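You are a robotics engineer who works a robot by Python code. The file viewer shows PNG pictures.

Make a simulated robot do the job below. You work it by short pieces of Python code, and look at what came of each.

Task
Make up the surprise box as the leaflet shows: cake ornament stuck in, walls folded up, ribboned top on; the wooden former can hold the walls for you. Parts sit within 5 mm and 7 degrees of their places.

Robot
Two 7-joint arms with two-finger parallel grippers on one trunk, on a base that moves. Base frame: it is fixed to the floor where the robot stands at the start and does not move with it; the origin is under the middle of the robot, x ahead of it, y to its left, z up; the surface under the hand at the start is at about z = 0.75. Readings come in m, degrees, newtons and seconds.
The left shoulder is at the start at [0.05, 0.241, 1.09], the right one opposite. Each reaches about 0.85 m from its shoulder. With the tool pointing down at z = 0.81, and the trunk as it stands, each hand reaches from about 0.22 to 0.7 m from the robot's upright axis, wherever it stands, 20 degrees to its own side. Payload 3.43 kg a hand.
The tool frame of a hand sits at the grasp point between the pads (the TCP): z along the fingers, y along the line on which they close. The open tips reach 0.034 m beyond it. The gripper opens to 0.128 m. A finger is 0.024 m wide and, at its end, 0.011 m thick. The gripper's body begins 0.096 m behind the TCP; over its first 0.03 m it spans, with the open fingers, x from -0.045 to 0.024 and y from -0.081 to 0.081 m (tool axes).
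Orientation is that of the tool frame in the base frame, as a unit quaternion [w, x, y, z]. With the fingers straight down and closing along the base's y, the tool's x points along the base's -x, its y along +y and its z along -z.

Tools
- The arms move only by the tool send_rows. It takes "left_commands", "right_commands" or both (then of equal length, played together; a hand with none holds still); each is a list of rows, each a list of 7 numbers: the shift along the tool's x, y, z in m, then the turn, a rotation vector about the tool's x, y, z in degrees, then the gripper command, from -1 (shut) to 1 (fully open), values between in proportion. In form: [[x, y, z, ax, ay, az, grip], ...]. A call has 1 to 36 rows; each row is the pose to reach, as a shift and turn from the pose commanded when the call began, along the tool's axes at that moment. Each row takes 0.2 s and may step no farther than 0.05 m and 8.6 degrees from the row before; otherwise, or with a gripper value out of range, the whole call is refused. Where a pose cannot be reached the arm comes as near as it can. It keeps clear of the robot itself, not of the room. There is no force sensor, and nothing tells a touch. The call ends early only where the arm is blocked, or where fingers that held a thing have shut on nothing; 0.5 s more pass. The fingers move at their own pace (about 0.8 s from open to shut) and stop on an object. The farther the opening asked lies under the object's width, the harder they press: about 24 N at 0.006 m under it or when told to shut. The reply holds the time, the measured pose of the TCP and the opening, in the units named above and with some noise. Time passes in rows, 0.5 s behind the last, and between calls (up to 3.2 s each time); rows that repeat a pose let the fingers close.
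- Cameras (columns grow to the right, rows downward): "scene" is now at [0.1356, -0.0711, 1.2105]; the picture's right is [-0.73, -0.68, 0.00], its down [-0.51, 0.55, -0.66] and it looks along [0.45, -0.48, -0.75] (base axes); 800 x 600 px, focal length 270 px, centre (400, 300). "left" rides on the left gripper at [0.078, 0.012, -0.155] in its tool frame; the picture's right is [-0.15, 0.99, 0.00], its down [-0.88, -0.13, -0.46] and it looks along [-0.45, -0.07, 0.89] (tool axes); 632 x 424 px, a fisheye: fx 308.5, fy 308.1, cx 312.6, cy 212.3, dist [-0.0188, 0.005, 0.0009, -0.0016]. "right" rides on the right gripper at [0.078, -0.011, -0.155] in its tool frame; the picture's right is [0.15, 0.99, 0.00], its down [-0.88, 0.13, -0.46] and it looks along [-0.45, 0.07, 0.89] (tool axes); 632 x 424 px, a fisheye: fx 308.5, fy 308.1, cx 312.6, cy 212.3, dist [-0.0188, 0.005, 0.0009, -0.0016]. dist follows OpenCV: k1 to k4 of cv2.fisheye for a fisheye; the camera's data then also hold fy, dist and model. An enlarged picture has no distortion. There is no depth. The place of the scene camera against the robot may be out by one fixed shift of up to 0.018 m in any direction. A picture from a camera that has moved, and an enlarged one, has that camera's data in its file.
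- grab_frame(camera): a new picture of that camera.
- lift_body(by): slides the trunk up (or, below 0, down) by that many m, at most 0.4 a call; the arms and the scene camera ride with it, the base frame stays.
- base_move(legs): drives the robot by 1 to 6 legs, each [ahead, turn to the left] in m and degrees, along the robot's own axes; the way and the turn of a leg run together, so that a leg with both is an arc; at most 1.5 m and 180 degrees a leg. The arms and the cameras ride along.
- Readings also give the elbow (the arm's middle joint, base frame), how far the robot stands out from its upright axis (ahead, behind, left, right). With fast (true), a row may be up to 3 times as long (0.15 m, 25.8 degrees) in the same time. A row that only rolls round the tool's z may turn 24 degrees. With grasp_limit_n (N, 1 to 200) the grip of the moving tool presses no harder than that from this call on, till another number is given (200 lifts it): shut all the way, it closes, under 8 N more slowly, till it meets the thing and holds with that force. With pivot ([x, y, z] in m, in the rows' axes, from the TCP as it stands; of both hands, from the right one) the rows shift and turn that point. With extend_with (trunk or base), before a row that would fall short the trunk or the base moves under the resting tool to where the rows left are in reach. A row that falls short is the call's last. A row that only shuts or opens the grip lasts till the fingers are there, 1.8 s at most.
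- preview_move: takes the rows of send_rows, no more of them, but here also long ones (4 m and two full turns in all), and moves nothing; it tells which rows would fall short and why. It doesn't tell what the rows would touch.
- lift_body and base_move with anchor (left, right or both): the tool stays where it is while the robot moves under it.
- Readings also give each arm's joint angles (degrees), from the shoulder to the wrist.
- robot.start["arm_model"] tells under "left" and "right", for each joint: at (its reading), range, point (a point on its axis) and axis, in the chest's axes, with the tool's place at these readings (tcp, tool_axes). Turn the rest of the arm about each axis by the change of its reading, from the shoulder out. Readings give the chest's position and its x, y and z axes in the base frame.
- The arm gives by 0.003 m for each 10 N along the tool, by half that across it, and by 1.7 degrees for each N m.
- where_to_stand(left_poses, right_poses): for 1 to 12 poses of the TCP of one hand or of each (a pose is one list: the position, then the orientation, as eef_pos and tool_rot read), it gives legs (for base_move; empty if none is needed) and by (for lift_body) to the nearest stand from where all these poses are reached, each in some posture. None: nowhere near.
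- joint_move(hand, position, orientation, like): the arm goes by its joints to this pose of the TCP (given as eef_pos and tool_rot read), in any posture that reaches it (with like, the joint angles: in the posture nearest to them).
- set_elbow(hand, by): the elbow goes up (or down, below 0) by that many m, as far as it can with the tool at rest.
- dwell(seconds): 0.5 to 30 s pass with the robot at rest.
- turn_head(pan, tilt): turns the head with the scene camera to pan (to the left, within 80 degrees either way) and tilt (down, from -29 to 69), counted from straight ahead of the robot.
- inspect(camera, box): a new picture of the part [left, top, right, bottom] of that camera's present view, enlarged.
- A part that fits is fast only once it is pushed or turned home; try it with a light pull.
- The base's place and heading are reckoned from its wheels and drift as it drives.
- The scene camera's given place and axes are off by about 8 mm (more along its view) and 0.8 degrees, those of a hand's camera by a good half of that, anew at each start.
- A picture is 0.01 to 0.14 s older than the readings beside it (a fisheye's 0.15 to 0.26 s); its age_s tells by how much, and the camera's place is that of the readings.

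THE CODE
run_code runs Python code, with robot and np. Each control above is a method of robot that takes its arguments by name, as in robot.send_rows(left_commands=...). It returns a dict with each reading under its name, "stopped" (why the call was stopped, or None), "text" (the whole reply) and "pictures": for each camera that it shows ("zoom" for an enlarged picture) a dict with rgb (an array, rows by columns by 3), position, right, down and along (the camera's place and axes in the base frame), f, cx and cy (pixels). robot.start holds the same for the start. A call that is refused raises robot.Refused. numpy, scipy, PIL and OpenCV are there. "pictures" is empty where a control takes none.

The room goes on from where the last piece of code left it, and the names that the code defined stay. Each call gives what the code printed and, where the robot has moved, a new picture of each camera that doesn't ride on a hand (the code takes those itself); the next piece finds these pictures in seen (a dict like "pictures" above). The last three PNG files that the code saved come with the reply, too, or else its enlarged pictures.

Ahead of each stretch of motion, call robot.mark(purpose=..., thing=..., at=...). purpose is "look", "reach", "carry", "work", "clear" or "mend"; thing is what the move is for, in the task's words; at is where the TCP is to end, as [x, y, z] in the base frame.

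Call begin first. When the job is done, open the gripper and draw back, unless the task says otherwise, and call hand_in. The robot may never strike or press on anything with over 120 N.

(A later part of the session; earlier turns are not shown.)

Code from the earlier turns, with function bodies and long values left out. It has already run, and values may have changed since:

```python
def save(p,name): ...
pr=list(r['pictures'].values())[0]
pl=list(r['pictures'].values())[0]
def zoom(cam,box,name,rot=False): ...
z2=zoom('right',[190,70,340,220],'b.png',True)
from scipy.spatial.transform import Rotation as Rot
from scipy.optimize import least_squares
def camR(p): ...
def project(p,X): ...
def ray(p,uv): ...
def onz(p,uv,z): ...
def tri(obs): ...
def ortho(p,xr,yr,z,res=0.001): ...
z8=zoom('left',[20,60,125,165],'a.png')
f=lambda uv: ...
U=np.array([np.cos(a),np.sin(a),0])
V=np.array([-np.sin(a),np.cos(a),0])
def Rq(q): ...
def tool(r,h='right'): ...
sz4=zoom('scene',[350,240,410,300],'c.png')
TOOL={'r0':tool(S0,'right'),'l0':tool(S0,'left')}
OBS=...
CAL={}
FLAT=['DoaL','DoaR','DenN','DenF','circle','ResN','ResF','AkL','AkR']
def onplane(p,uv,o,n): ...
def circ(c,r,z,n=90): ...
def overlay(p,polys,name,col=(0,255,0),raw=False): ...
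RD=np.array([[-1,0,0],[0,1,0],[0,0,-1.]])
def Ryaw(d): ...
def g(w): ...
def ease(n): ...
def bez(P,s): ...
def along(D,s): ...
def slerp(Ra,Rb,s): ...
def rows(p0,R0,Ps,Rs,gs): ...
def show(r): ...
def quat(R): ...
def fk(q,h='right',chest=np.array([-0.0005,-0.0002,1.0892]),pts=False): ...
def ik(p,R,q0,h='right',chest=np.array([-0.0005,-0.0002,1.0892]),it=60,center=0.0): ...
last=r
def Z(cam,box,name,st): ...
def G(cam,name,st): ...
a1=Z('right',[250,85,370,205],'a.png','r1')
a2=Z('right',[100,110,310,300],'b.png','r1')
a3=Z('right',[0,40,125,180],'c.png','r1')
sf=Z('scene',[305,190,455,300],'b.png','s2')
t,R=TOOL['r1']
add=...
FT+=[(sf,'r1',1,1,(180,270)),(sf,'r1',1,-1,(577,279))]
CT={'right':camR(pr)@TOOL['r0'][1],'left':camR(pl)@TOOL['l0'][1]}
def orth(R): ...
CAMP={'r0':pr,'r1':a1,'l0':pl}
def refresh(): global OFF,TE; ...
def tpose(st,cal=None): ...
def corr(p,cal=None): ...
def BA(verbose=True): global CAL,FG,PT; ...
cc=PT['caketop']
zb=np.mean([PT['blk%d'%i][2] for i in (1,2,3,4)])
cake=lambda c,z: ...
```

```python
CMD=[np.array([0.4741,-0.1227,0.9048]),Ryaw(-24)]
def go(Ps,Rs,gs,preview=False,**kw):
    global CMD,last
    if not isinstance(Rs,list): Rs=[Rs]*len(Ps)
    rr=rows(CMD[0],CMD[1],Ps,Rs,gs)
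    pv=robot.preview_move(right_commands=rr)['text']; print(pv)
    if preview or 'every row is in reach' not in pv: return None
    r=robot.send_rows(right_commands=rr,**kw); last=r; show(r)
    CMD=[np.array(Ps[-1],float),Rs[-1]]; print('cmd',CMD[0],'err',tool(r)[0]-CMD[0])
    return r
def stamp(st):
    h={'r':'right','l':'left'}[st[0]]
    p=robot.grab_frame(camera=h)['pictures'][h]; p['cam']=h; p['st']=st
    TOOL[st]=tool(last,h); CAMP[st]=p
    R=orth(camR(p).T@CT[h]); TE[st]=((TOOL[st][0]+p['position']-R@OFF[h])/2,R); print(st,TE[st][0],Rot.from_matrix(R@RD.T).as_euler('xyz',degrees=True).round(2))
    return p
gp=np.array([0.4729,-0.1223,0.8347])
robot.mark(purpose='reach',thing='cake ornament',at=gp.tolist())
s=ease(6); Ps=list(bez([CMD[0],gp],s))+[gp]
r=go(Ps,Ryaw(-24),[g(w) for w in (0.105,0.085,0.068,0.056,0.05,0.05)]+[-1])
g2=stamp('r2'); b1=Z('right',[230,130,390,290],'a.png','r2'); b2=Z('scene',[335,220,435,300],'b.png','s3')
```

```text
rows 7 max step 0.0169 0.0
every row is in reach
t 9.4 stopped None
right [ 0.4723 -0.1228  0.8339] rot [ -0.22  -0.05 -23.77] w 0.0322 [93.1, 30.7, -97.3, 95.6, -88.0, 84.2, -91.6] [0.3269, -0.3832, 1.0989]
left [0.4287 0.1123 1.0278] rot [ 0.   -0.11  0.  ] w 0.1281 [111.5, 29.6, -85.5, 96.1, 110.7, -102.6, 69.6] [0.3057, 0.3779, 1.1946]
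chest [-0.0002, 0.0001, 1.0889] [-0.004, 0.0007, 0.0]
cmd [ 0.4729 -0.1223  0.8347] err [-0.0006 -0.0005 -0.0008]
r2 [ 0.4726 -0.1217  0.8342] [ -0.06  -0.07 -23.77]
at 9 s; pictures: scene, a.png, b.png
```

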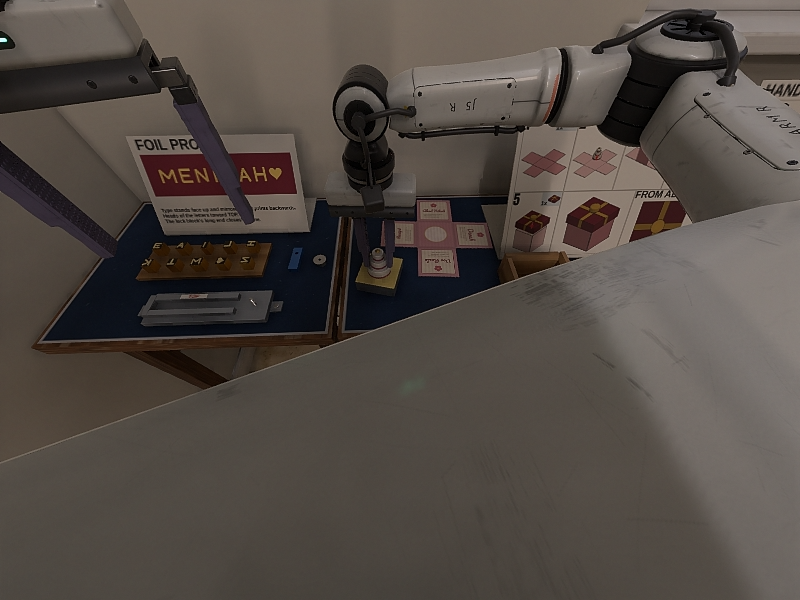

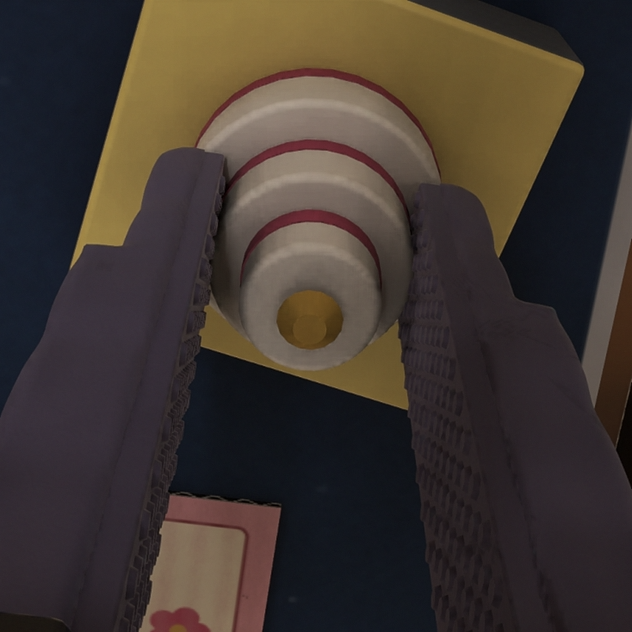

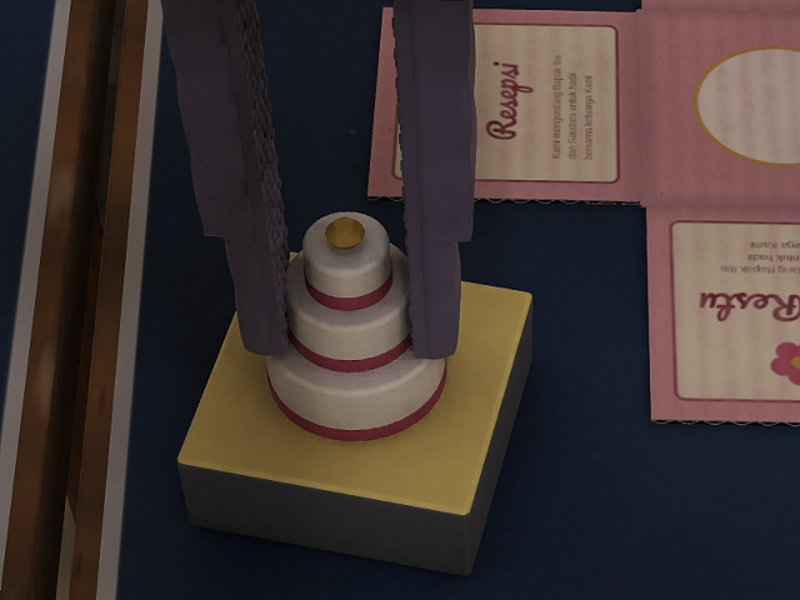

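```python
hv=np.array([0.5510,-0.2925,0.816])
robot.mark(purpose='carry',thing='cake ornament',at=[0.551,-0.2925,0.8066])
Ps=bez([CMD[0],CMD[0]+[0,0,0.035],CMD[0]+[0,0,0.06],hv+[0,0,0.07],hv],ease(12))
r=go(Ps,Ryaw(-24),-1)
g3=stamp('r3'); c1=Z('right',[230,130,390,290],'a.png','r3'); c2=Z('right',[120,10,520,330],'b.png','r3'); c3=Z('scene',[375,190,500,285],'c.png','s4')
```

```text
rows 12 max step 0.0296 0.0
every row is in reach
t 12.2 stopped None
right [ 0.5528 -0.2917  0.8169] rot [ -0.2   -0.16 -23.77] w 0.0322 [90.7, 42.8, -98.1, 76.0, -87.8, 82.9, -123.2] [0.2893, -0.4389, 1.0903]
left [0.4287 0.1122 1.0278] rot [ 0.   -0.11  0.  ] w 0.1281 [111.5, 29.7, -85.5, 96.2, 110.6, -102.6, 69.6] [0.3057, 0.3779, 1.1946]
chest [-0.0002, 0.0001, 1.0895] [-0.004, 0.0007, 0.0]
cmd [ 0.551  -0.2925  0.816 ] err [0.0018 0.0008 0.0009]
r3 [ 0.5518 -0.2912  0.8164] [ -0.14  -0.1  -23.73]
at 12 s; pictures: scene, a.png, b.png, c.png
```

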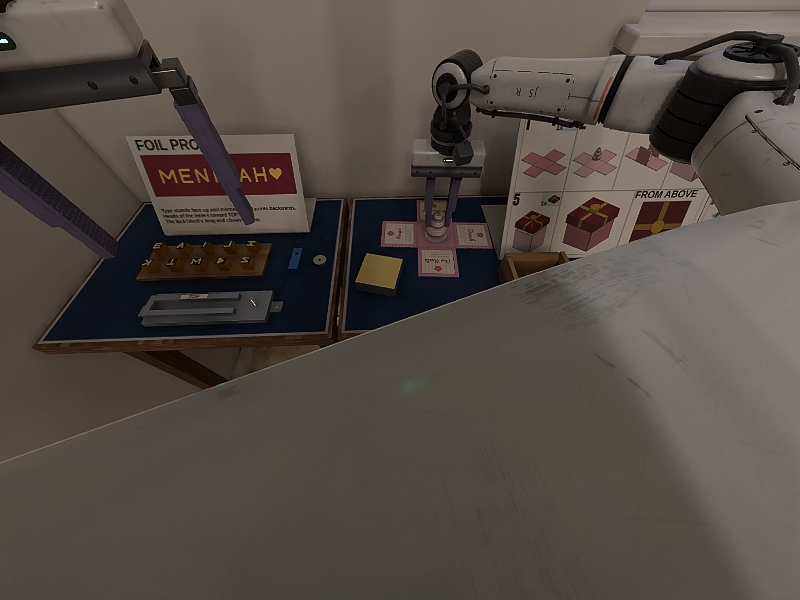

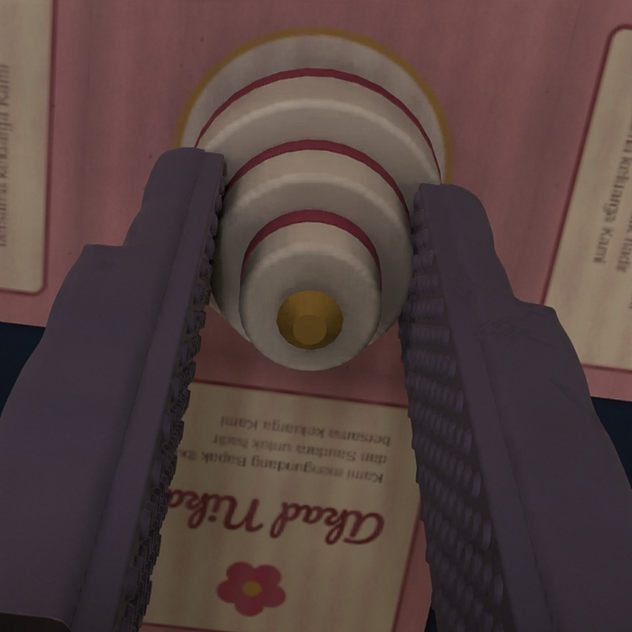

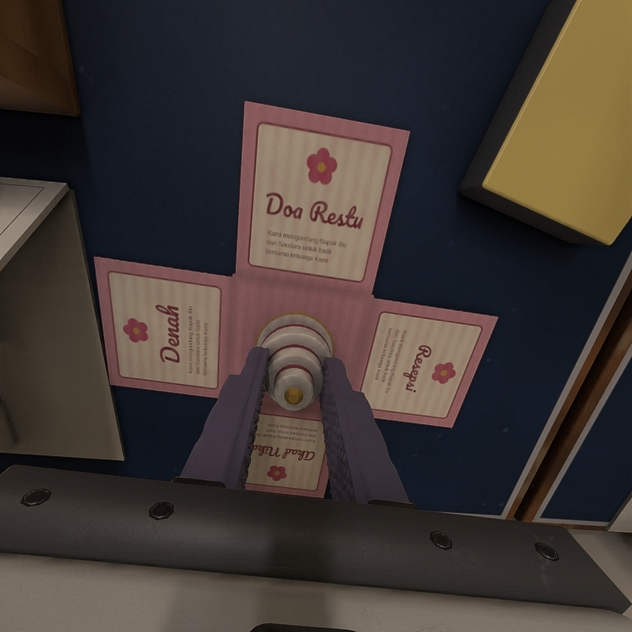

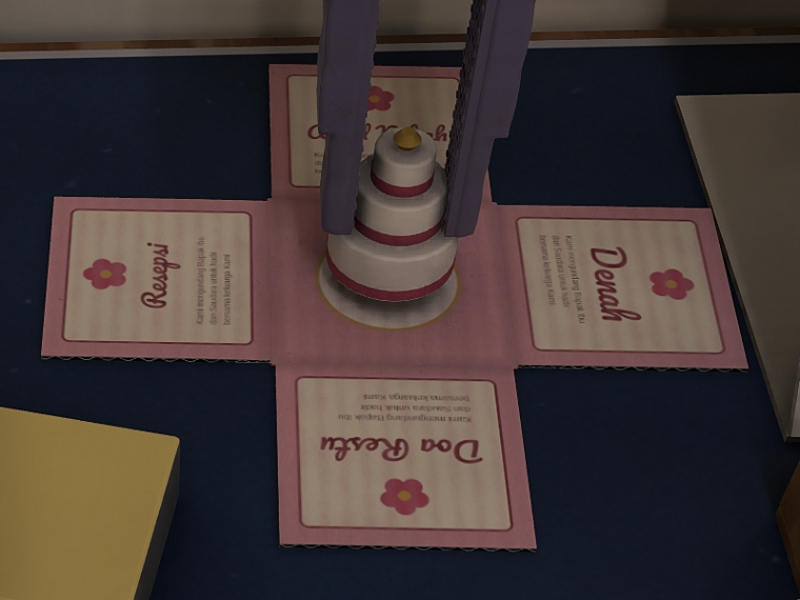

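```python
add={'DoaL':[(c2,(410,130)),(c3,(280,543))],'DoaR':[(c2,(244,101)),(c3,(537,548))],'DenN':[(c2,(93,256)),(c3,(749,368))],'DenF':[(c2,(111,384)),(c3,(711,208))],'ResN':[(c2,(498,317)),(c3,(41,355))],'ResF':[(c2,(453,427)),(c3,(54,197))],'AkL':[(c2,(324,497)),(c3,(269,64))],
'blk1':[(c2,(481,187)),(c3,(180,436)),(b2,(532,292))],'blk4':[(c2,(612,246))],'blk3':[(b1,(585,66)),(b2,(177,463))],'blk2':[(b2,(467,515))],'leafbot':[(c2,(66,183))]}
for k,v in add.items(): OBS[k]+=v
OBS['ResN']+=[(b1,(281,507)),(b2,(367,195))]
OBS['cake3']=[(c1,(309,319)),(c3,(407,138))]
OBS['cake2']=[(b1,(309,319)),(b2,(344,232))]
BA()
t,R=tpose('r3'); print('tool',t,'cake in tool',R.T@(PT['cake3']-t))
t2,R2=tpose('r2'); print('cake in tool',R2.T@(PT['cake2']-t2))
cx=np.mean([PT[k] for k in ('DoaL','DoaR','DenN','DenF','ResN','ResF','AkL','AkR')],0); print('cross centre',cx,PT['circle'],'cake',PT['cake3'])
d=(PT['ResN']+PT['ResF']-PT['DenN']-PT['DenF'])/2; print('yaw',np.degrees(np.arctan2(-d[0],d[1])),np.linalg.norm(d))
d=(PT['AkL']+PT['AkR']-PT['DoaL']-PT['DoaR'])/2; print('yaw',np.degrees(np.arctan2(d[1],d[0])),np.linalg.norm(d))
```

```text
cost 70.72200144314681 219
right [ 0.0018 -0.0005  0.0012  0.0011 -0.0042  0.0002]
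left [-0.001  -0.0007  0.0009 -0.0032 -0.0128  0.0011]
scene [-0.0007  0.0119 -0.0109  0.0069 -0.0047 -0.0019]
l0 [-0.0001 -0.0001 -0.0001  0.0003  0.0001  0.0003]
r0 [-0.0001  0.0005  0.0001  0.0001  0.0001  0.001 ]
r1 [ 0.0002 -0.0005  0.0003  0.0003  0.0003 -0.0007]
r2 [ 0.0001  0.0005  0.      0.     -0.0001  0.0002]
r3 [-0.0001 -0.0005 -0.0003 -0.0005 -0.0003 -0.0001]
s0 [-0.0001  0.0002  0.0002  0.001   0.0002  0.0005]
s1 [ 0.     -0.0001 -0.0002  0.0001  0.     -0.0003]
s2 [-0.0001 -0.0001 -0.0001 -0.0006 -0.0002  0.0001]
s3 [ 0.0001 -0.      0.      0.     -0.0002 -0.0002]
s4 [ 0.      0.0001 -0.     -0.0004  0.     -0.0001]
shift [-0.0095  0.0005  0.0056]
fg [-0.0002  0.0004 -0.0001]
DoaL [ 0.4487 -0.2008  0.7501] uv 0.4903 -0.0352 sd [0.0005 0.0004 0.001 ]
DoaR [ 0.4142 -0.281   0.7501] uv 0.4853 -0.1224 sd [0.0005 0.0005 0.001 ]
DenN [ 0.4592 -0.3945  0.7504] uv 0.5664 -0.2136 sd [0.0005 0.0007 0.001 ]
DenF [ 0.5391 -0.429   0.7502] uv 0.6533 -0.2188 sd [0.0007 0.0009 0.0011]
circle [ 0.5508 -0.2923  0.7501] uv 0.6176 -0.0863 sd [0.0007 0.0006 0.0011]
ResN [ 0.5628 -0.1556  0.7501] uv 0.5821 0.0463 sd [0.0006 0.0004 0.0011]
ResF [ 0.643  -0.19    0.7503] uv 0.6692 0.0414 sd [0.0008 0.0005 0.0011]
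AkL [ 0.6879 -0.3036  0.7502] uv 0.7503 -0.05 sd [0.0011 0.0007 0.0011]
AkR [ 0.6522 -0.3838  0.7502] uv 0.7442 -0.1376 sd [0.0011 0.0009 0.0011]
caketop [ 0.473  -0.1226  0.8333] uv 0.4864 0.0465 sd [0.0005 0.0004 0.001 ]
blk1 [ 0.4834 -0.1779  0.7773] uv 0.5151 -0.0019 sd [0.0005 0.0004 0.001 ]
blk2 [ 0.4184 -0.1329  0.7774] uv 0.4386 0.0182 sd [0.0005 0.0004 0.0011]
blk3 [ 0.4633 -0.0675  0.7774] uv 0.4584 0.0951 sd [0.0005 0.0004 0.0011]
blk4 [ 0.5286 -0.1123  0.7778] uv 0.5351 0.0753 sd [0.0006 0.0004 0.0011]
Lw far out [ 0.3842 -0.3616  0.8055] uv 0.4847 -0.2084 sd [0.0005 0.0006 0.001 ]
Lw far in [ 0.3814 -0.3686  0.8063] uv 0.4844 -0.2159 sd [0.0005 0.0006 0.001 ]
Lw near out [ 0.283  -0.3254  0.8057] uv 0.3772 -0.209 sd [0.0006 0.0006 0.001 ]
Rw near out [ 0.2552 -0.4437  0.8053] uv 0.3916 -0.3296 sd [0.0006 0.0007 0.0011]
Fw out L [ 0.3976 -0.3661  0.8058] uv 0.4988 -0.208 sd [0.0005 0.0006 0.001 ]
Nw out R [ 0.2422 -0.441   0.8048] uv 0.3784 -0.3315 sd [0.0006 0.0007 0.0011]
Rw far out [ 0.3562 -0.4789  0.8069] uv 0.4986 -0.3282 sd [0.0006 0.0014 0.0014]
screw [ 0.3442 -0.3338  0.7548] uv 0.4376 -0.1959 sd [0.0006 0.0006 0.0011]
leafbot [ 0.4226 -0.389   0.751 ] uv 0.5302 -0.221 sd [0.0005 0.0007 0.0011]
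leaftop [ 0.5646 -0.4395  1.0135] uv 0.6809 -0.2199 sd [0.0012 0.0015 0.0011]
cake3 [ 0.5525 -0.2927  0.8142] uv 0.6193 -0.0861 sd [0.0008 0.0005 0.0014]
cake2 [ 0.4728 -0.1221  0.8339] uv 0.486 0.047 sd [0.0009 0.0005 0.0018]
tool [ 0.5519 -0.2921  0.8161] cake in tool [-0.0009 -0.0003  0.0019]
cake in tool [-0.0001 -0.0004  0.0004]
cross centre [ 0.5509 -0.2923  0.7502] [ 0.5508 -0.2923  0.7501] cake [ 0.5525 -0.2927  0.8142]
yaw -23.478413794143403 0.260544405679108
yaw -23.31481977205182 0.25981400012018474
at 12 s; pictures: none, as the robot has not moved
```

```python
xy=np.array([0.5499,-0.2922])
robot.mark(purpose='work',thing='cake ornament, pressed onto the box floor',at=[0.5499,-0.2922,0.803])
Ps=[np.r_[xy,z] for z in (0.813,0.809,0.806,0.804,0.8025,0.8025,0.8025,0.8025,0.8025,0.8025)]
r=go(Ps,Ryaw(-24),-1)
g4=stamp('r4'); d1=Z('right',[230,130,390,290],'a.png','r4'); d2=Z('right',[120,10,520,330],'b.png','r4'); d3=Z('scene',[375,190,500,285],'c.png','s5')
```

```text
rows 10 max step 0.004 0.0
every row is in reach
t 14.3 stopped None
right [ 0.5503 -0.2933  0.807 ] rot [ -0.2   -0.16 -23.77] w 0.0322 [89.6, 42.8, -98.2, 75.9, -88.4, 81.8, -123.2] [0.2904, -0.4379, 1.0835]
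left [0.4281 0.1113 1.0298] rot [ 0.   -0.11  0.  ] w 0.1281 [111.5, 29.7, -85.5, 96.2, 110.6, -102.6, 69.6] [0.3057, 0.3779, 1.1946]
chest [-0.0001, 0.0005, 1.0908] [-0.004, 0.0007, 0.0]
cmd [ 0.5499 -0.2922  0.8025] err [ 0.0004 -0.0011  0.0045]
r4 [ 0.5511 -0.2924  0.8066] [ -0.08  -0.04 -23.77]
at 14 s; pictures: scene, a.png, b.png, c.png
```

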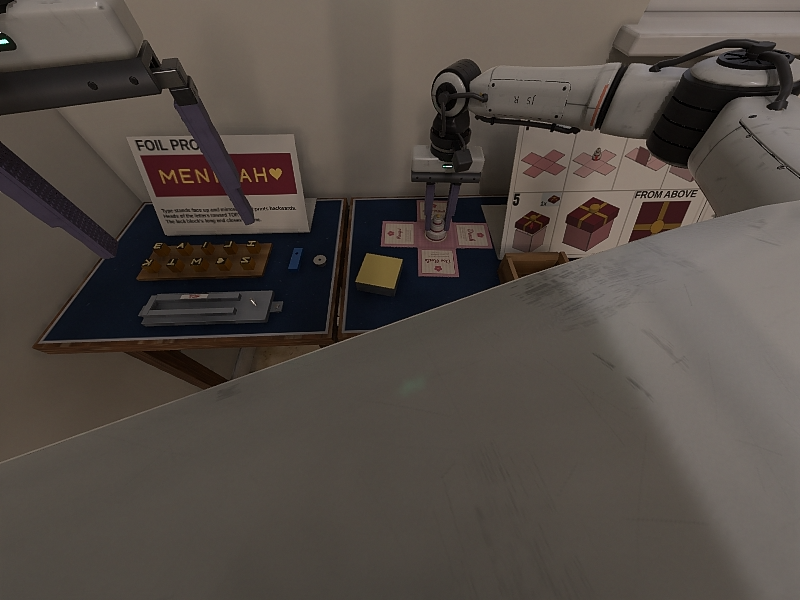

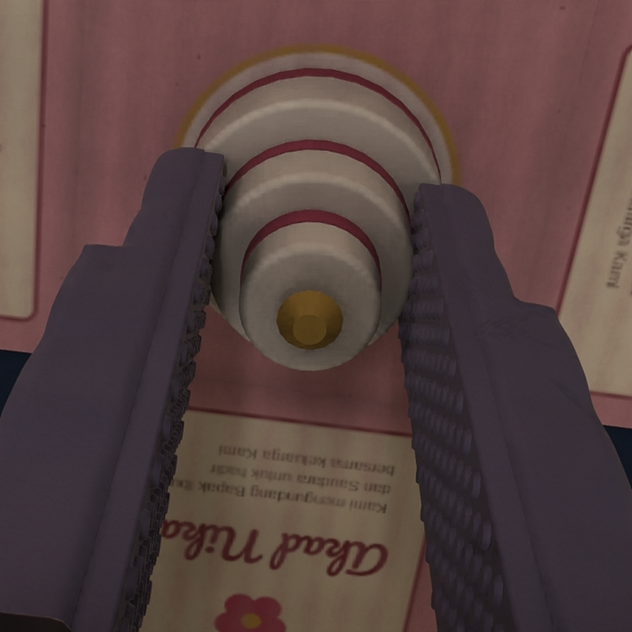

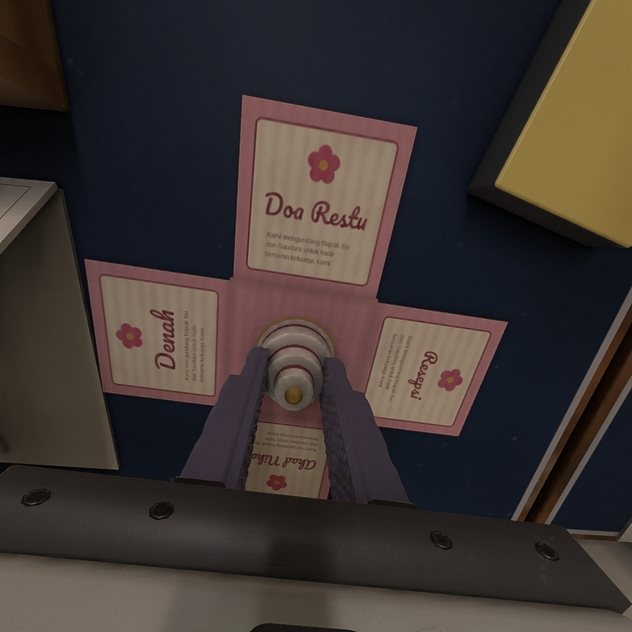

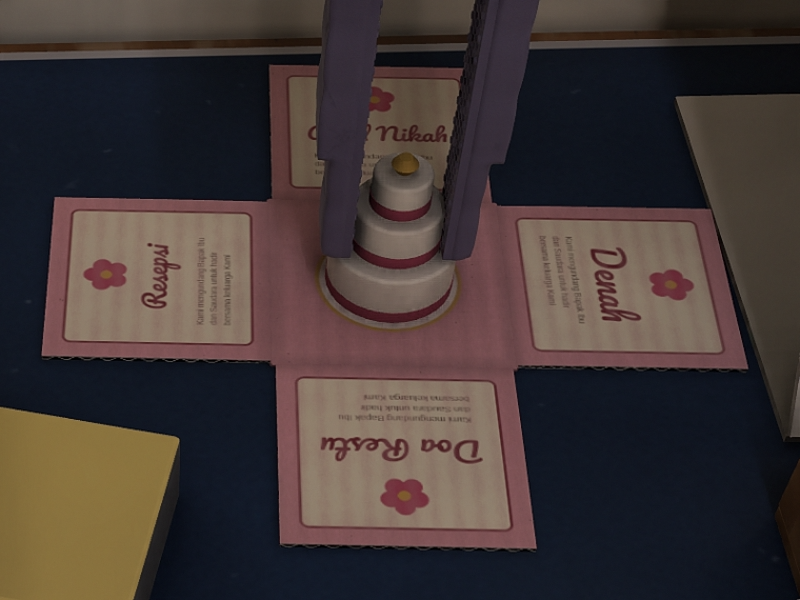

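```python
up=np.r_[xy,0.835]+0.005*V-0.003*U
robot.mark(purpose='carry',thing='box with cake ornament, lifted to check that it sticks',at=up.tolist())
Ps=bez([CMD[0],CMD[0]+[0,0,0.02],up],ease(6))
r=go(Ps,Ryaw(-24),-1)
g5=stamp('r5'); e2=Z('right',[120,10,520,330],'b.png','r5'); e3=Z('scene',[365,170,510,285],'c.png','s6')
gl=stamp('l5'); e1=Z('left',[40,150,190,290],'a.png','l5')
```

```text
rows 6 max step 0.008 0.0
every row is in reach
t 15.8 stopped None
right [ 0.5479 -0.2872  0.835 ] rot [ -0.22  -0.05 -23.77] w 0.0322 [92.2, 42.8, -97.1, 77.3, -87.3, 85.1, -121.9] [0.2902, -0.4361, 1.0968]
left [0.4276 0.1117 1.0292] rot [ 0.   -0.11  0.  ] w 0.1281 [111.5, 29.6, -85.5, 96.2, 110.6, -102.6, 69.6] [0.3057, 0.3779, 1.1946]
chest [-0.0008, -0.0007, 1.0889] [-0.004, 0.0007, 0.0]
cmd [ 0.5488 -0.2865  0.835 ] err [-0.0009 -0.0007  0.    ]
r5 [ 0.5483 -0.287   0.8353] [ -0.21  -0.05 -23.71]
l5 [0.4277 0.1123 1.0302] [ 0.05  0.07 -0.01]
at 16 s; pictures: scene, b.png, c.png, a.png
```

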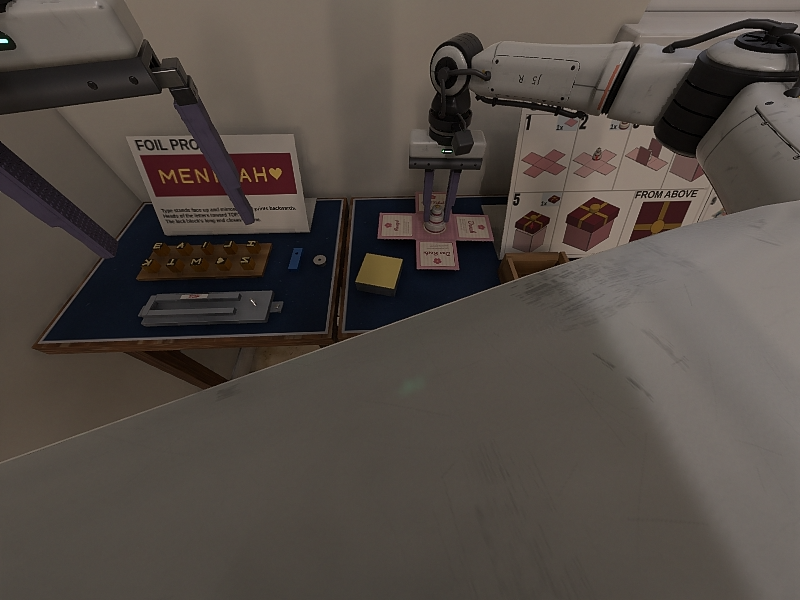

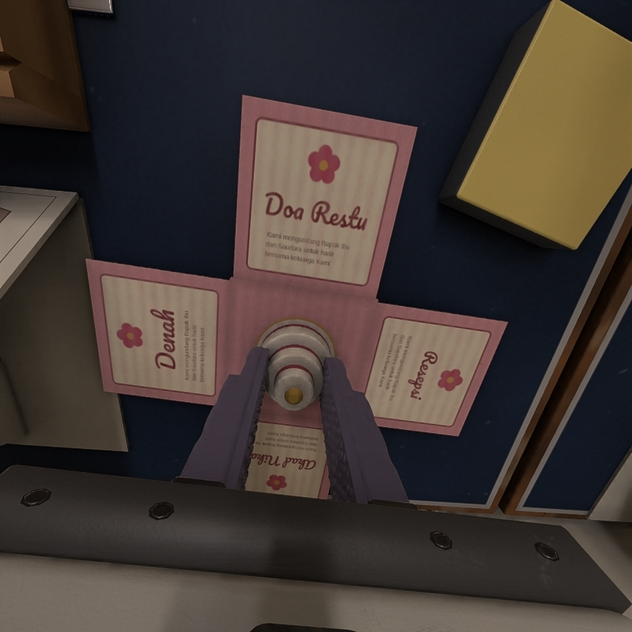

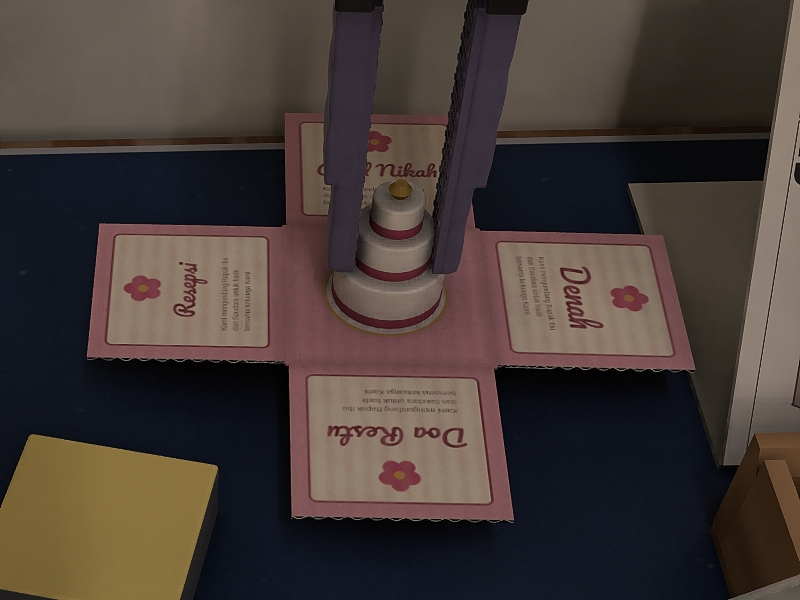

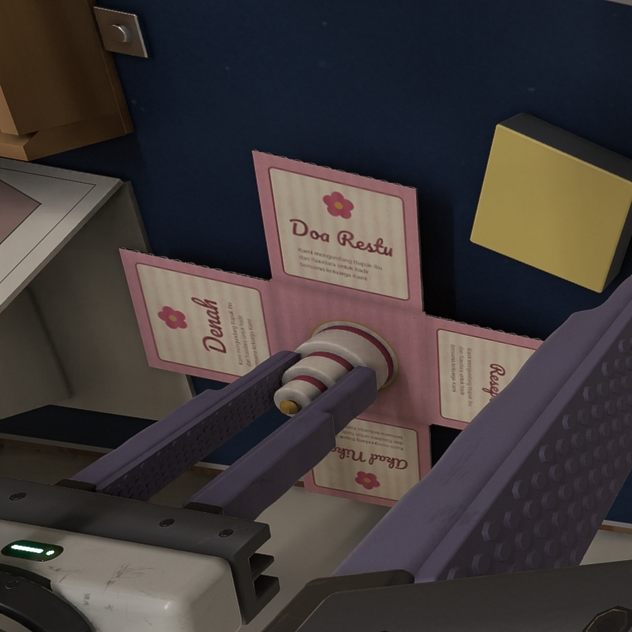

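```python
W=lambda u,v,z: u*U+v*V+np.array([0,0,z])
u0,v0=CMD[0]@U,CMD[0]@V
end=W(0.4332,-0.269,0.886)
ctrl=[CMD[0],W(u0-0.01,v0+0.005,0.90),W(0.47,v0+0.03,0.92),W(0.40,v0,0.92),W(0.43,-0.22,0.925),W(0.4332,-0.269,0.925),end]
cross=np.array([[sx*a_,sy*b_,0] for sx in (1,-1) for sy in (1,-1) for t in np.linspace(0.044,0.13,12) for a_,b_ in ((t,0.044),(0.044,t))])
def clear(P,yaw):
    X=cross@Rot.from_euler('z',yaw+0.6,degrees=True).as_matrix().T+P-[0,0,0.0585]
    u,v,z=X@U,X@V,X[:,2]
    dn=(0.5302+0.574*(z-0.751)-u)*0.867; dv=v+0.2205
    dl=np.where((dn>0)&(dv>0),np.hypot(dn,dv),np.maximum(dn,dv)).min()
    df=np.maximum.reduce([np.abs(u-0.438)-0.061,np.abs(v+0.269)-0.061,z-0.806]).min()
    return round(dl,4),round(df,4)
s=ease(20); Ps=bez(ctrl,s); yw=-24+(24-20.15)*s
for P,y in zip(Ps,yw): print(round(P@U,3),round(P@V,3),round(P[2],3),clear(P,y))
go(Ps,[Ryaw(y) for y in yw],-1,preview=True)
go(list(Ps)+[W(0.438,-0.269,z) for z in (0.87,0.85,0.83,0.81)],[Ryaw(y) for y in yw]+[Ryaw(-20.15)]*4,-1,preview=True)
```

```text
0.613 -0.081 0.838 (np.float64(0.0069), np.float64(0.0626))
0.611 -0.081 0.845 (np.float64(0.0077), np.float64(0.0604))
0.605 -0.079 0.855 (np.float64(0.0092), np.float64(0.0546))
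0.594 -0.077 0.867 (np.float64(0.0113), np.float64(0.044))
0.578 -0.075 0.878 (np.float64(0.0132), np.float64(0.0286))
0.558 -0.075 0.888 (np.float64(0.0141), np.float64(0.0236))
0.535 -0.076 0.897 (np.float64(0.014), np.float64(0.0324))
0.511 -0.081 0.904 (np.float64(0.031), np.float64(0.0399))
0.486 -0.091 0.911 (np.float64(0.0535), np.float64(0.0461))
0.465 -0.107 0.915 (np.float64(0.0659), np.float64(0.0507))
0.448 -0.129 0.918 (np.float64(0.0465), np.float64(0.0536))
0.438 -0.154 0.92 (np.float64(0.0305), np.float64(0.0551))
0.432 -0.18 0.92 (np.float64(0.0276), np.float64(0.0553))
0.43 -0.204 0.919 (np.float64(0.0288), np.float64(0.0543))
0.43 -0.226 0.916 (np.float64(0.0275), np.float64(0.052))
0.431 -0.245 0.912 (np.float64(0.0244), np.float64(0.0478))
0.432 -0.26 0.905 (np.float64(0.0198), np.float64(0.041))
0.433 -0.267 0.896 (np.float64(0.0144), np.float64(0.0317))
0.433 -0.269 0.889 (np.float64(0.0105), np.float64(0.0242))
0.433 -0.269 0.886 (np.float64(0.0092), np.float64(0.0215))
rows 20 max step 0.0277 0.29
every row is in reach
rows 24 max step 0.0277 0.29
every row is in reach
at 16 s; pictures: scene
```

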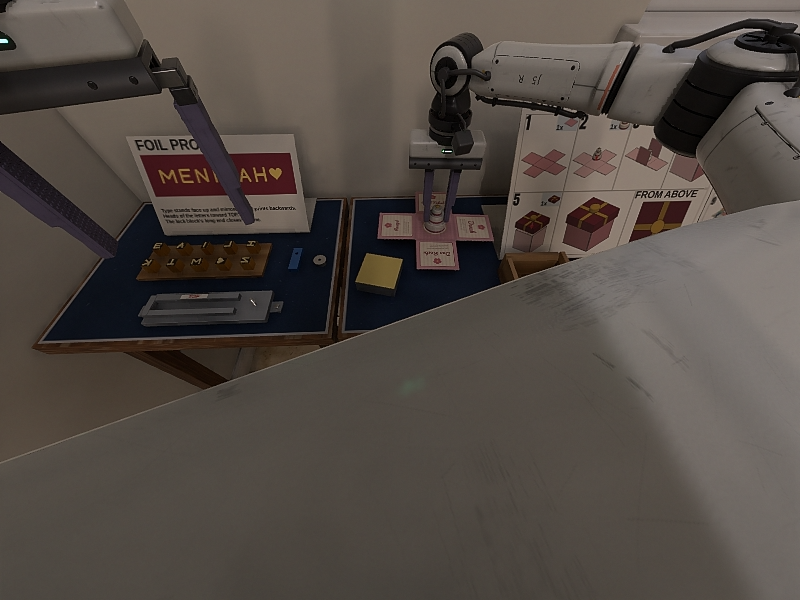

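```python
ctrl=[CMD[0],W(u0-0.01,v0+0.02,0.90),W(0.47,v0+0.035,0.92),W(0.40,v0,0.92),W(0.43,-0.22,0.925),W(0.4332,-0.269,0.925),end]
s=ease(20); Ps=bez(ctrl,s); print(min(clear(P,y)[0] for P,y in zip(Ps,yw)))
robot.mark(purpose='carry',thing='box with cake ornament, to the wooden former',at=end.tolist())
r=go(Ps,[Ryaw(y) for y in yw],-1)
g6=stamp('r6'); f2=Z('right',[180,40,460,300],'a.png','r6'); f3=Z('scene',[440,170,640,320],'b.png','s7')
gl=stamp('l6'); f1=Z('left',[0,80,90,200],'c.png','l6')
```

```text
0.0074
rows 20 max step 0.0282 0.29
every row is in reach
t 20.3 stopped None
right [ 0.3146 -0.4016  0.887 ] rot [ -0.34  -0.06 -20.15] w 0.0322 [99.1, 92.3, -91.8, 126.3, -86.2, 96.2, -125.7] [0.0591, -0.5529, 1.0905]
left [0.4276 0.1118 1.0292] rot [ 0.   -0.11  0.  ] w 0.1281 [111.5, 29.7, -85.5, 96.2, 110.6, -102.6, 69.6] [0.3057, 0.3779, 1.1946]
chest [-0.0008, -0.0007, 1.089] [-0.004, 0.0007, 0.0]
cmd [ 0.3151 -0.4009  0.886 ] err [-0.0005 -0.0007  0.001 ]
r6 [ 0.3154 -0.4011  0.8875] [ -0.18  -0.08 -20.09]
l6 [0.4277 0.1123 1.0301] [ 0.05  0.07 -0.  ]
at 20 s; pictures: scene, a.png, b.png, c.png
```

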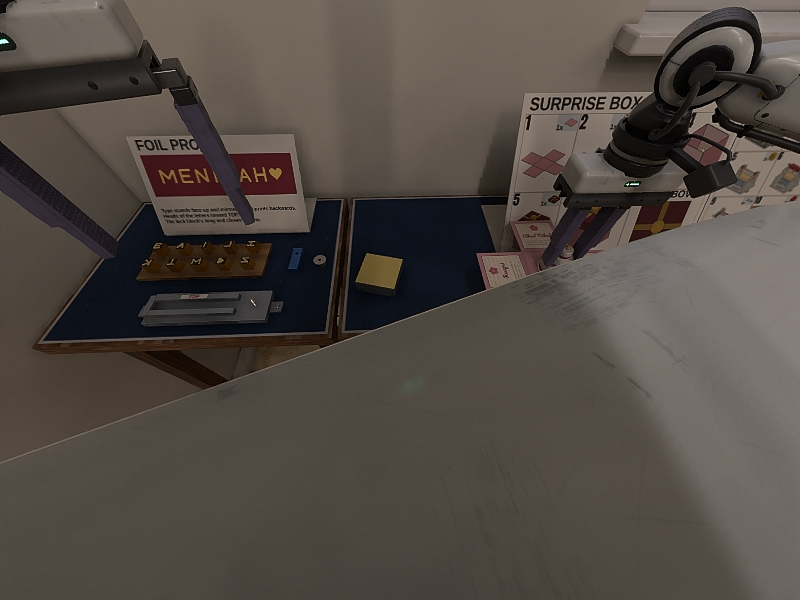

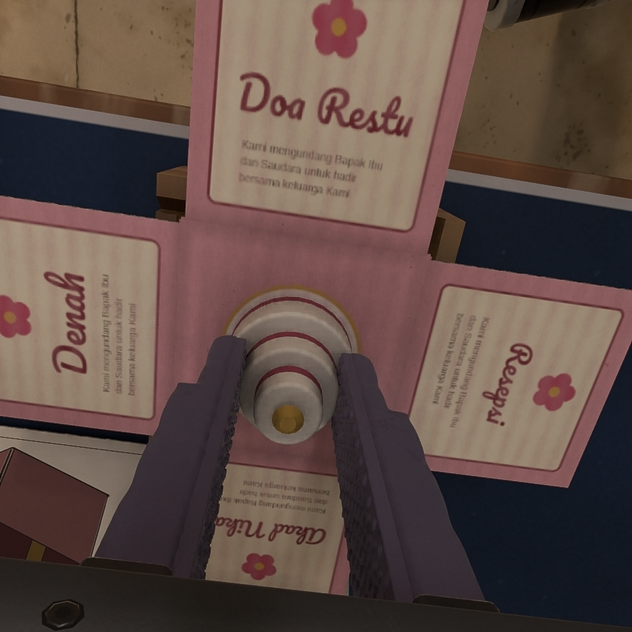

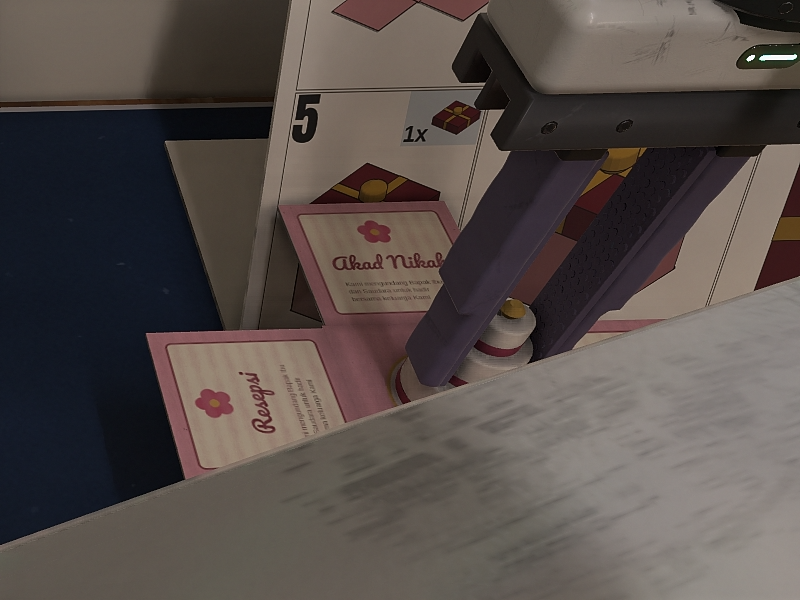

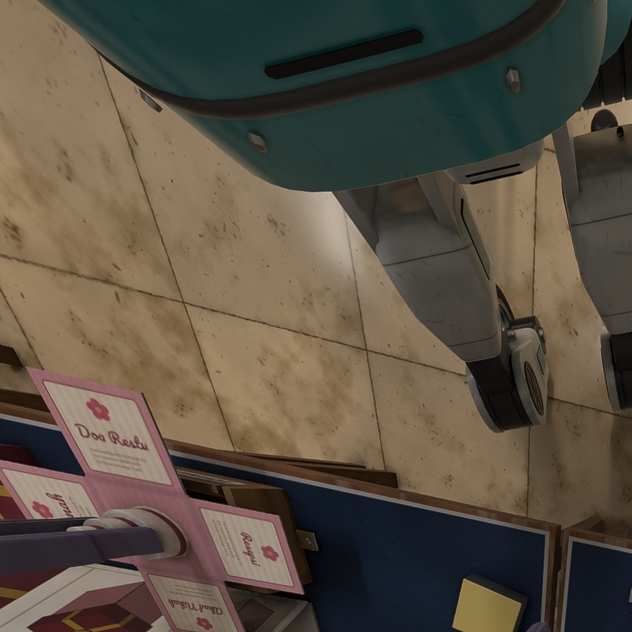

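```python
def sq(c,h,z,yaw,h2=None):
    h2=h if h2 is None else h2
    R=Rot.from_euler('z',yaw,degrees=True).as_matrix()
    return np.array([np.r_[c[:2],z]+R@np.array([a_*h,b_*h2,0]) for a_,b_ in ((1,1),(1,-1),(-1,-1),(-1,1),(1,1))])
FC=W(0.4382,-0.269,0); FY=-19.55
h1=Z('right',[225,70,425,190],'a.png','r6')
fm=[sq(FC,0.0605,0.8057,FY),sq(FC,0.0535,0.8057,FY),sq(FC,0.0465,0.794,FY),sq(FC,0.0465,0.754,FY),sq(FC,0.0605,0.748,FY)]
overlay(h1,fm,'a.png'); overlay(z2,fm,'b.png'); overlay(z8,fm,'c.png')
X,e=tri([(corr(z8),(344,418)),(corr(a3),(280,565))]); print('floor corner',X,X@U,X@V,e)
for p,uv in ((z8,(344,418)),(a3,(280,565))):
    X=onplane(corr(p),uv,W(0,-0.269-0.0465,0),V); print(X@U,X@V,X[2])
t,R=tpose('r6')
for uv in [(417,127),(243,95),(85,259),(104,392),(508,321),(458,436)]:
    print(R.T@(onplane(corr(dict(e2,st='r6')),uv,t+R@[0,0,0.0565],R[:,2])-t))
```

```text
floor corner [ 0.3476 -0.4647  0.7524] 0.48554108411996993 -0.3177516790915526 [0.0006 0.0006]
0.48446556871061985 -0.3155 0.7540081472782963
0.4854282592615445 -0.3155 0.7548644763910572
[0.131  0.0431 0.0565]
[ 0.1302 -0.0444  0.0565]
[ 0.0427 -0.1307  0.0565]
[-0.0451 -0.1297  0.0565]
[0.0448 0.1312 0.0565]
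[-0.0439  0.1317  0.0565]
at 20 s; pictures: a.png, b.png, c.png
```

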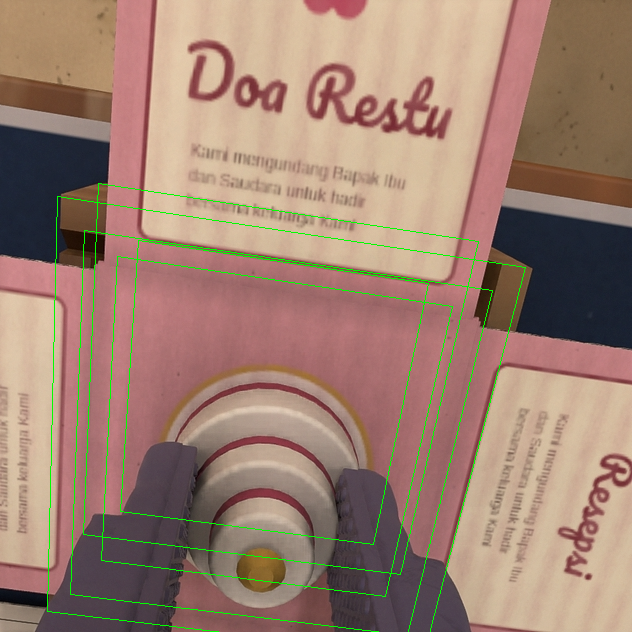

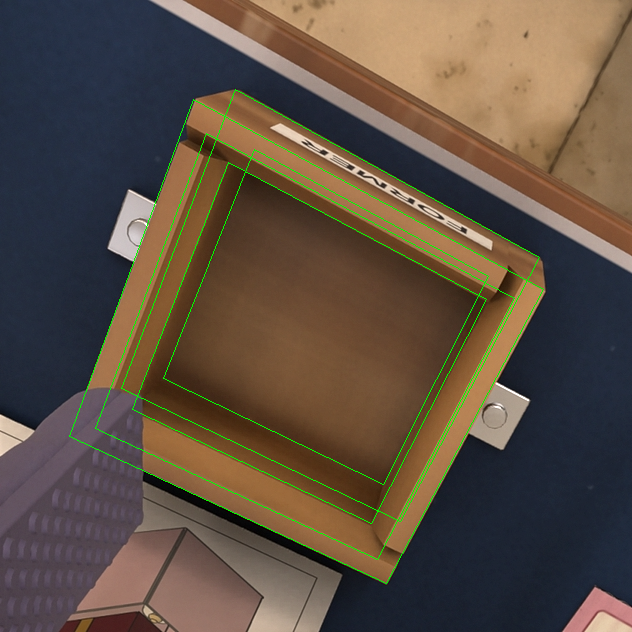

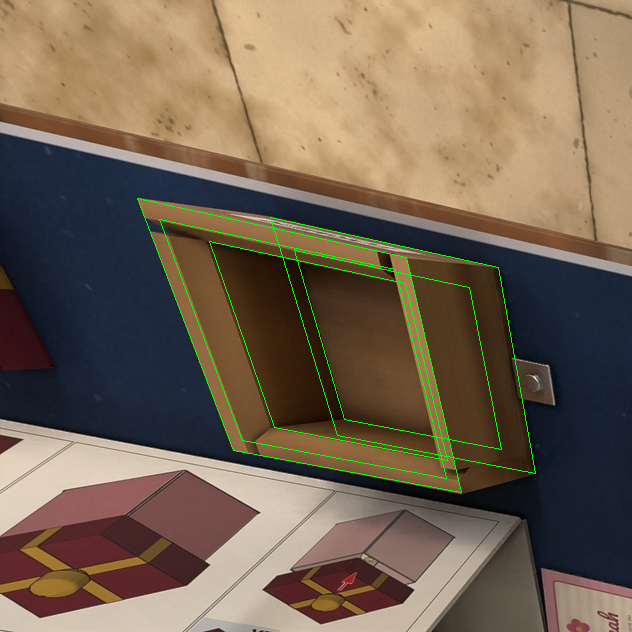

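```python
uc,vc=0.4379,-0.2685
robot.mark(purpose='work',thing='box walls, folded up by pushing the box into the wooden former',at=W(uc,vc,0.812).tolist())
Ps=[W(uc+du,vc,z) for du,z in ((-0.004,0.882),(-0.003,0.875),(-0.0025,0.869),(-0.002,0.865),(-0.0012,0.862),(-0.0005,0.859),(0,0.856),(0,0.853),(0,0.850),(0,0.847))]
r=go(Ps,Ryaw(-20.1),-1)
g7=stamp('r7'); f2=Z('right',[180,40,460,300],'a.png','r7'); f3=Z('scene',[460,190,620,310],'b.png','s8')
gl=stamp('l7'); f1=Z('left',[5,100,70,180],'c.png','l7')
```

```text
rows 10 max step 0.0071 0.05
every row is in reach
t 22.5 stopped None
right [ 0.3176 -0.4016  0.8607] rot [ -0.23  -0.04 -20.04] w 0.0323 [95.3, 91.8, -93.8, 125.5, -89.3, 91.6, -126.3] [0.0603, -0.5538, 1.0862]
left [0.4279 0.1122 1.0303] rot [-0.11 -0.23  0.  ] w 0.1281 [111.4, 29.6, -85.6, 96.2, 110.6, -102.5, 69.6] [0.309, 0.3767, 1.1957]
chest [-0.0014, 0.0015, 1.0901] [-0.004, 0.0007, 0.0]
cmd [ 0.3197 -0.4021  0.847 ] err [-0.0021  0.0005  0.0137]
r7 [ 0.3189 -0.4008  0.8621] [ -0.18   0.05 -19.96]
l7 [0.4277 0.1126 1.0313] [-0.1  -0.12  0.05]
at 23 s; pictures: scene, a.png, b.png, c.png
```

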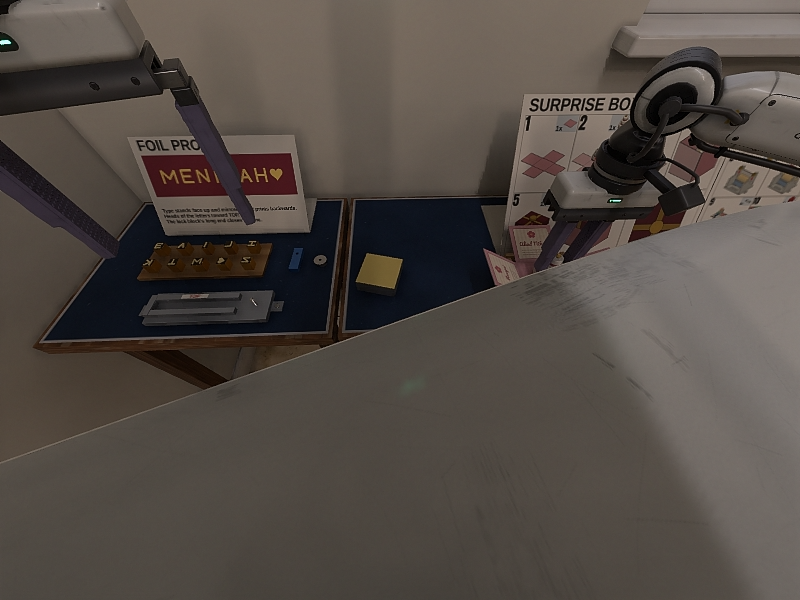

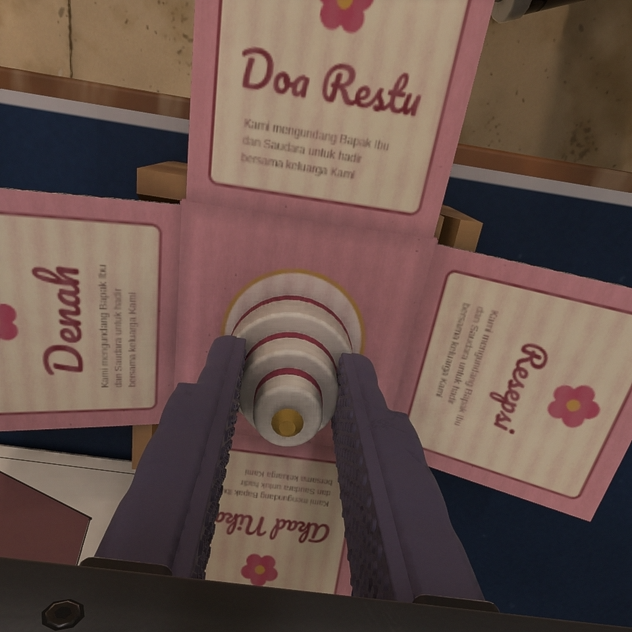

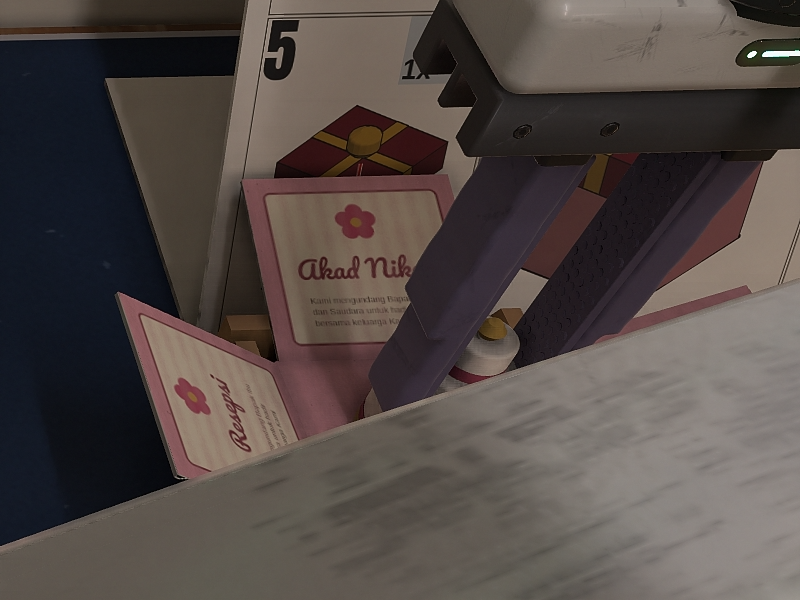

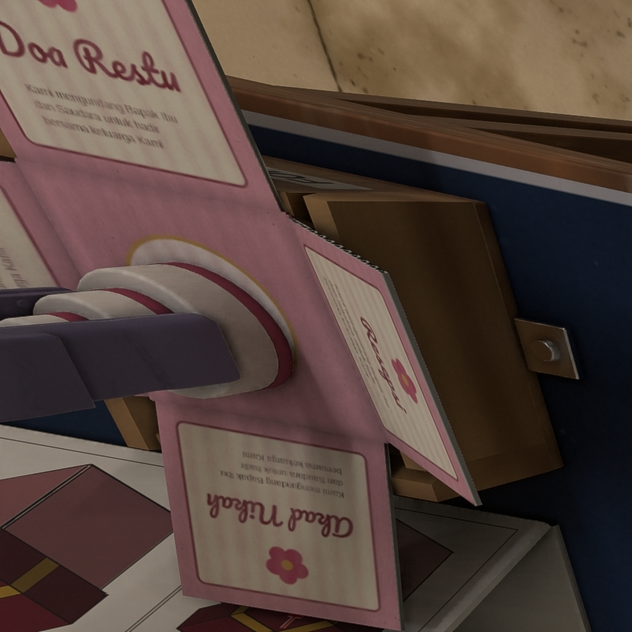

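```python
k1=Z('right',[230,130,390,290],'a.png','r7'); k2=Z('right',[120,10,520,330],'b.png','r7'); k3=Z('right',[225,70,425,190],'c.png','r7')
```

```text
at 23 s; pictures: a.png, b.png, c.png
```

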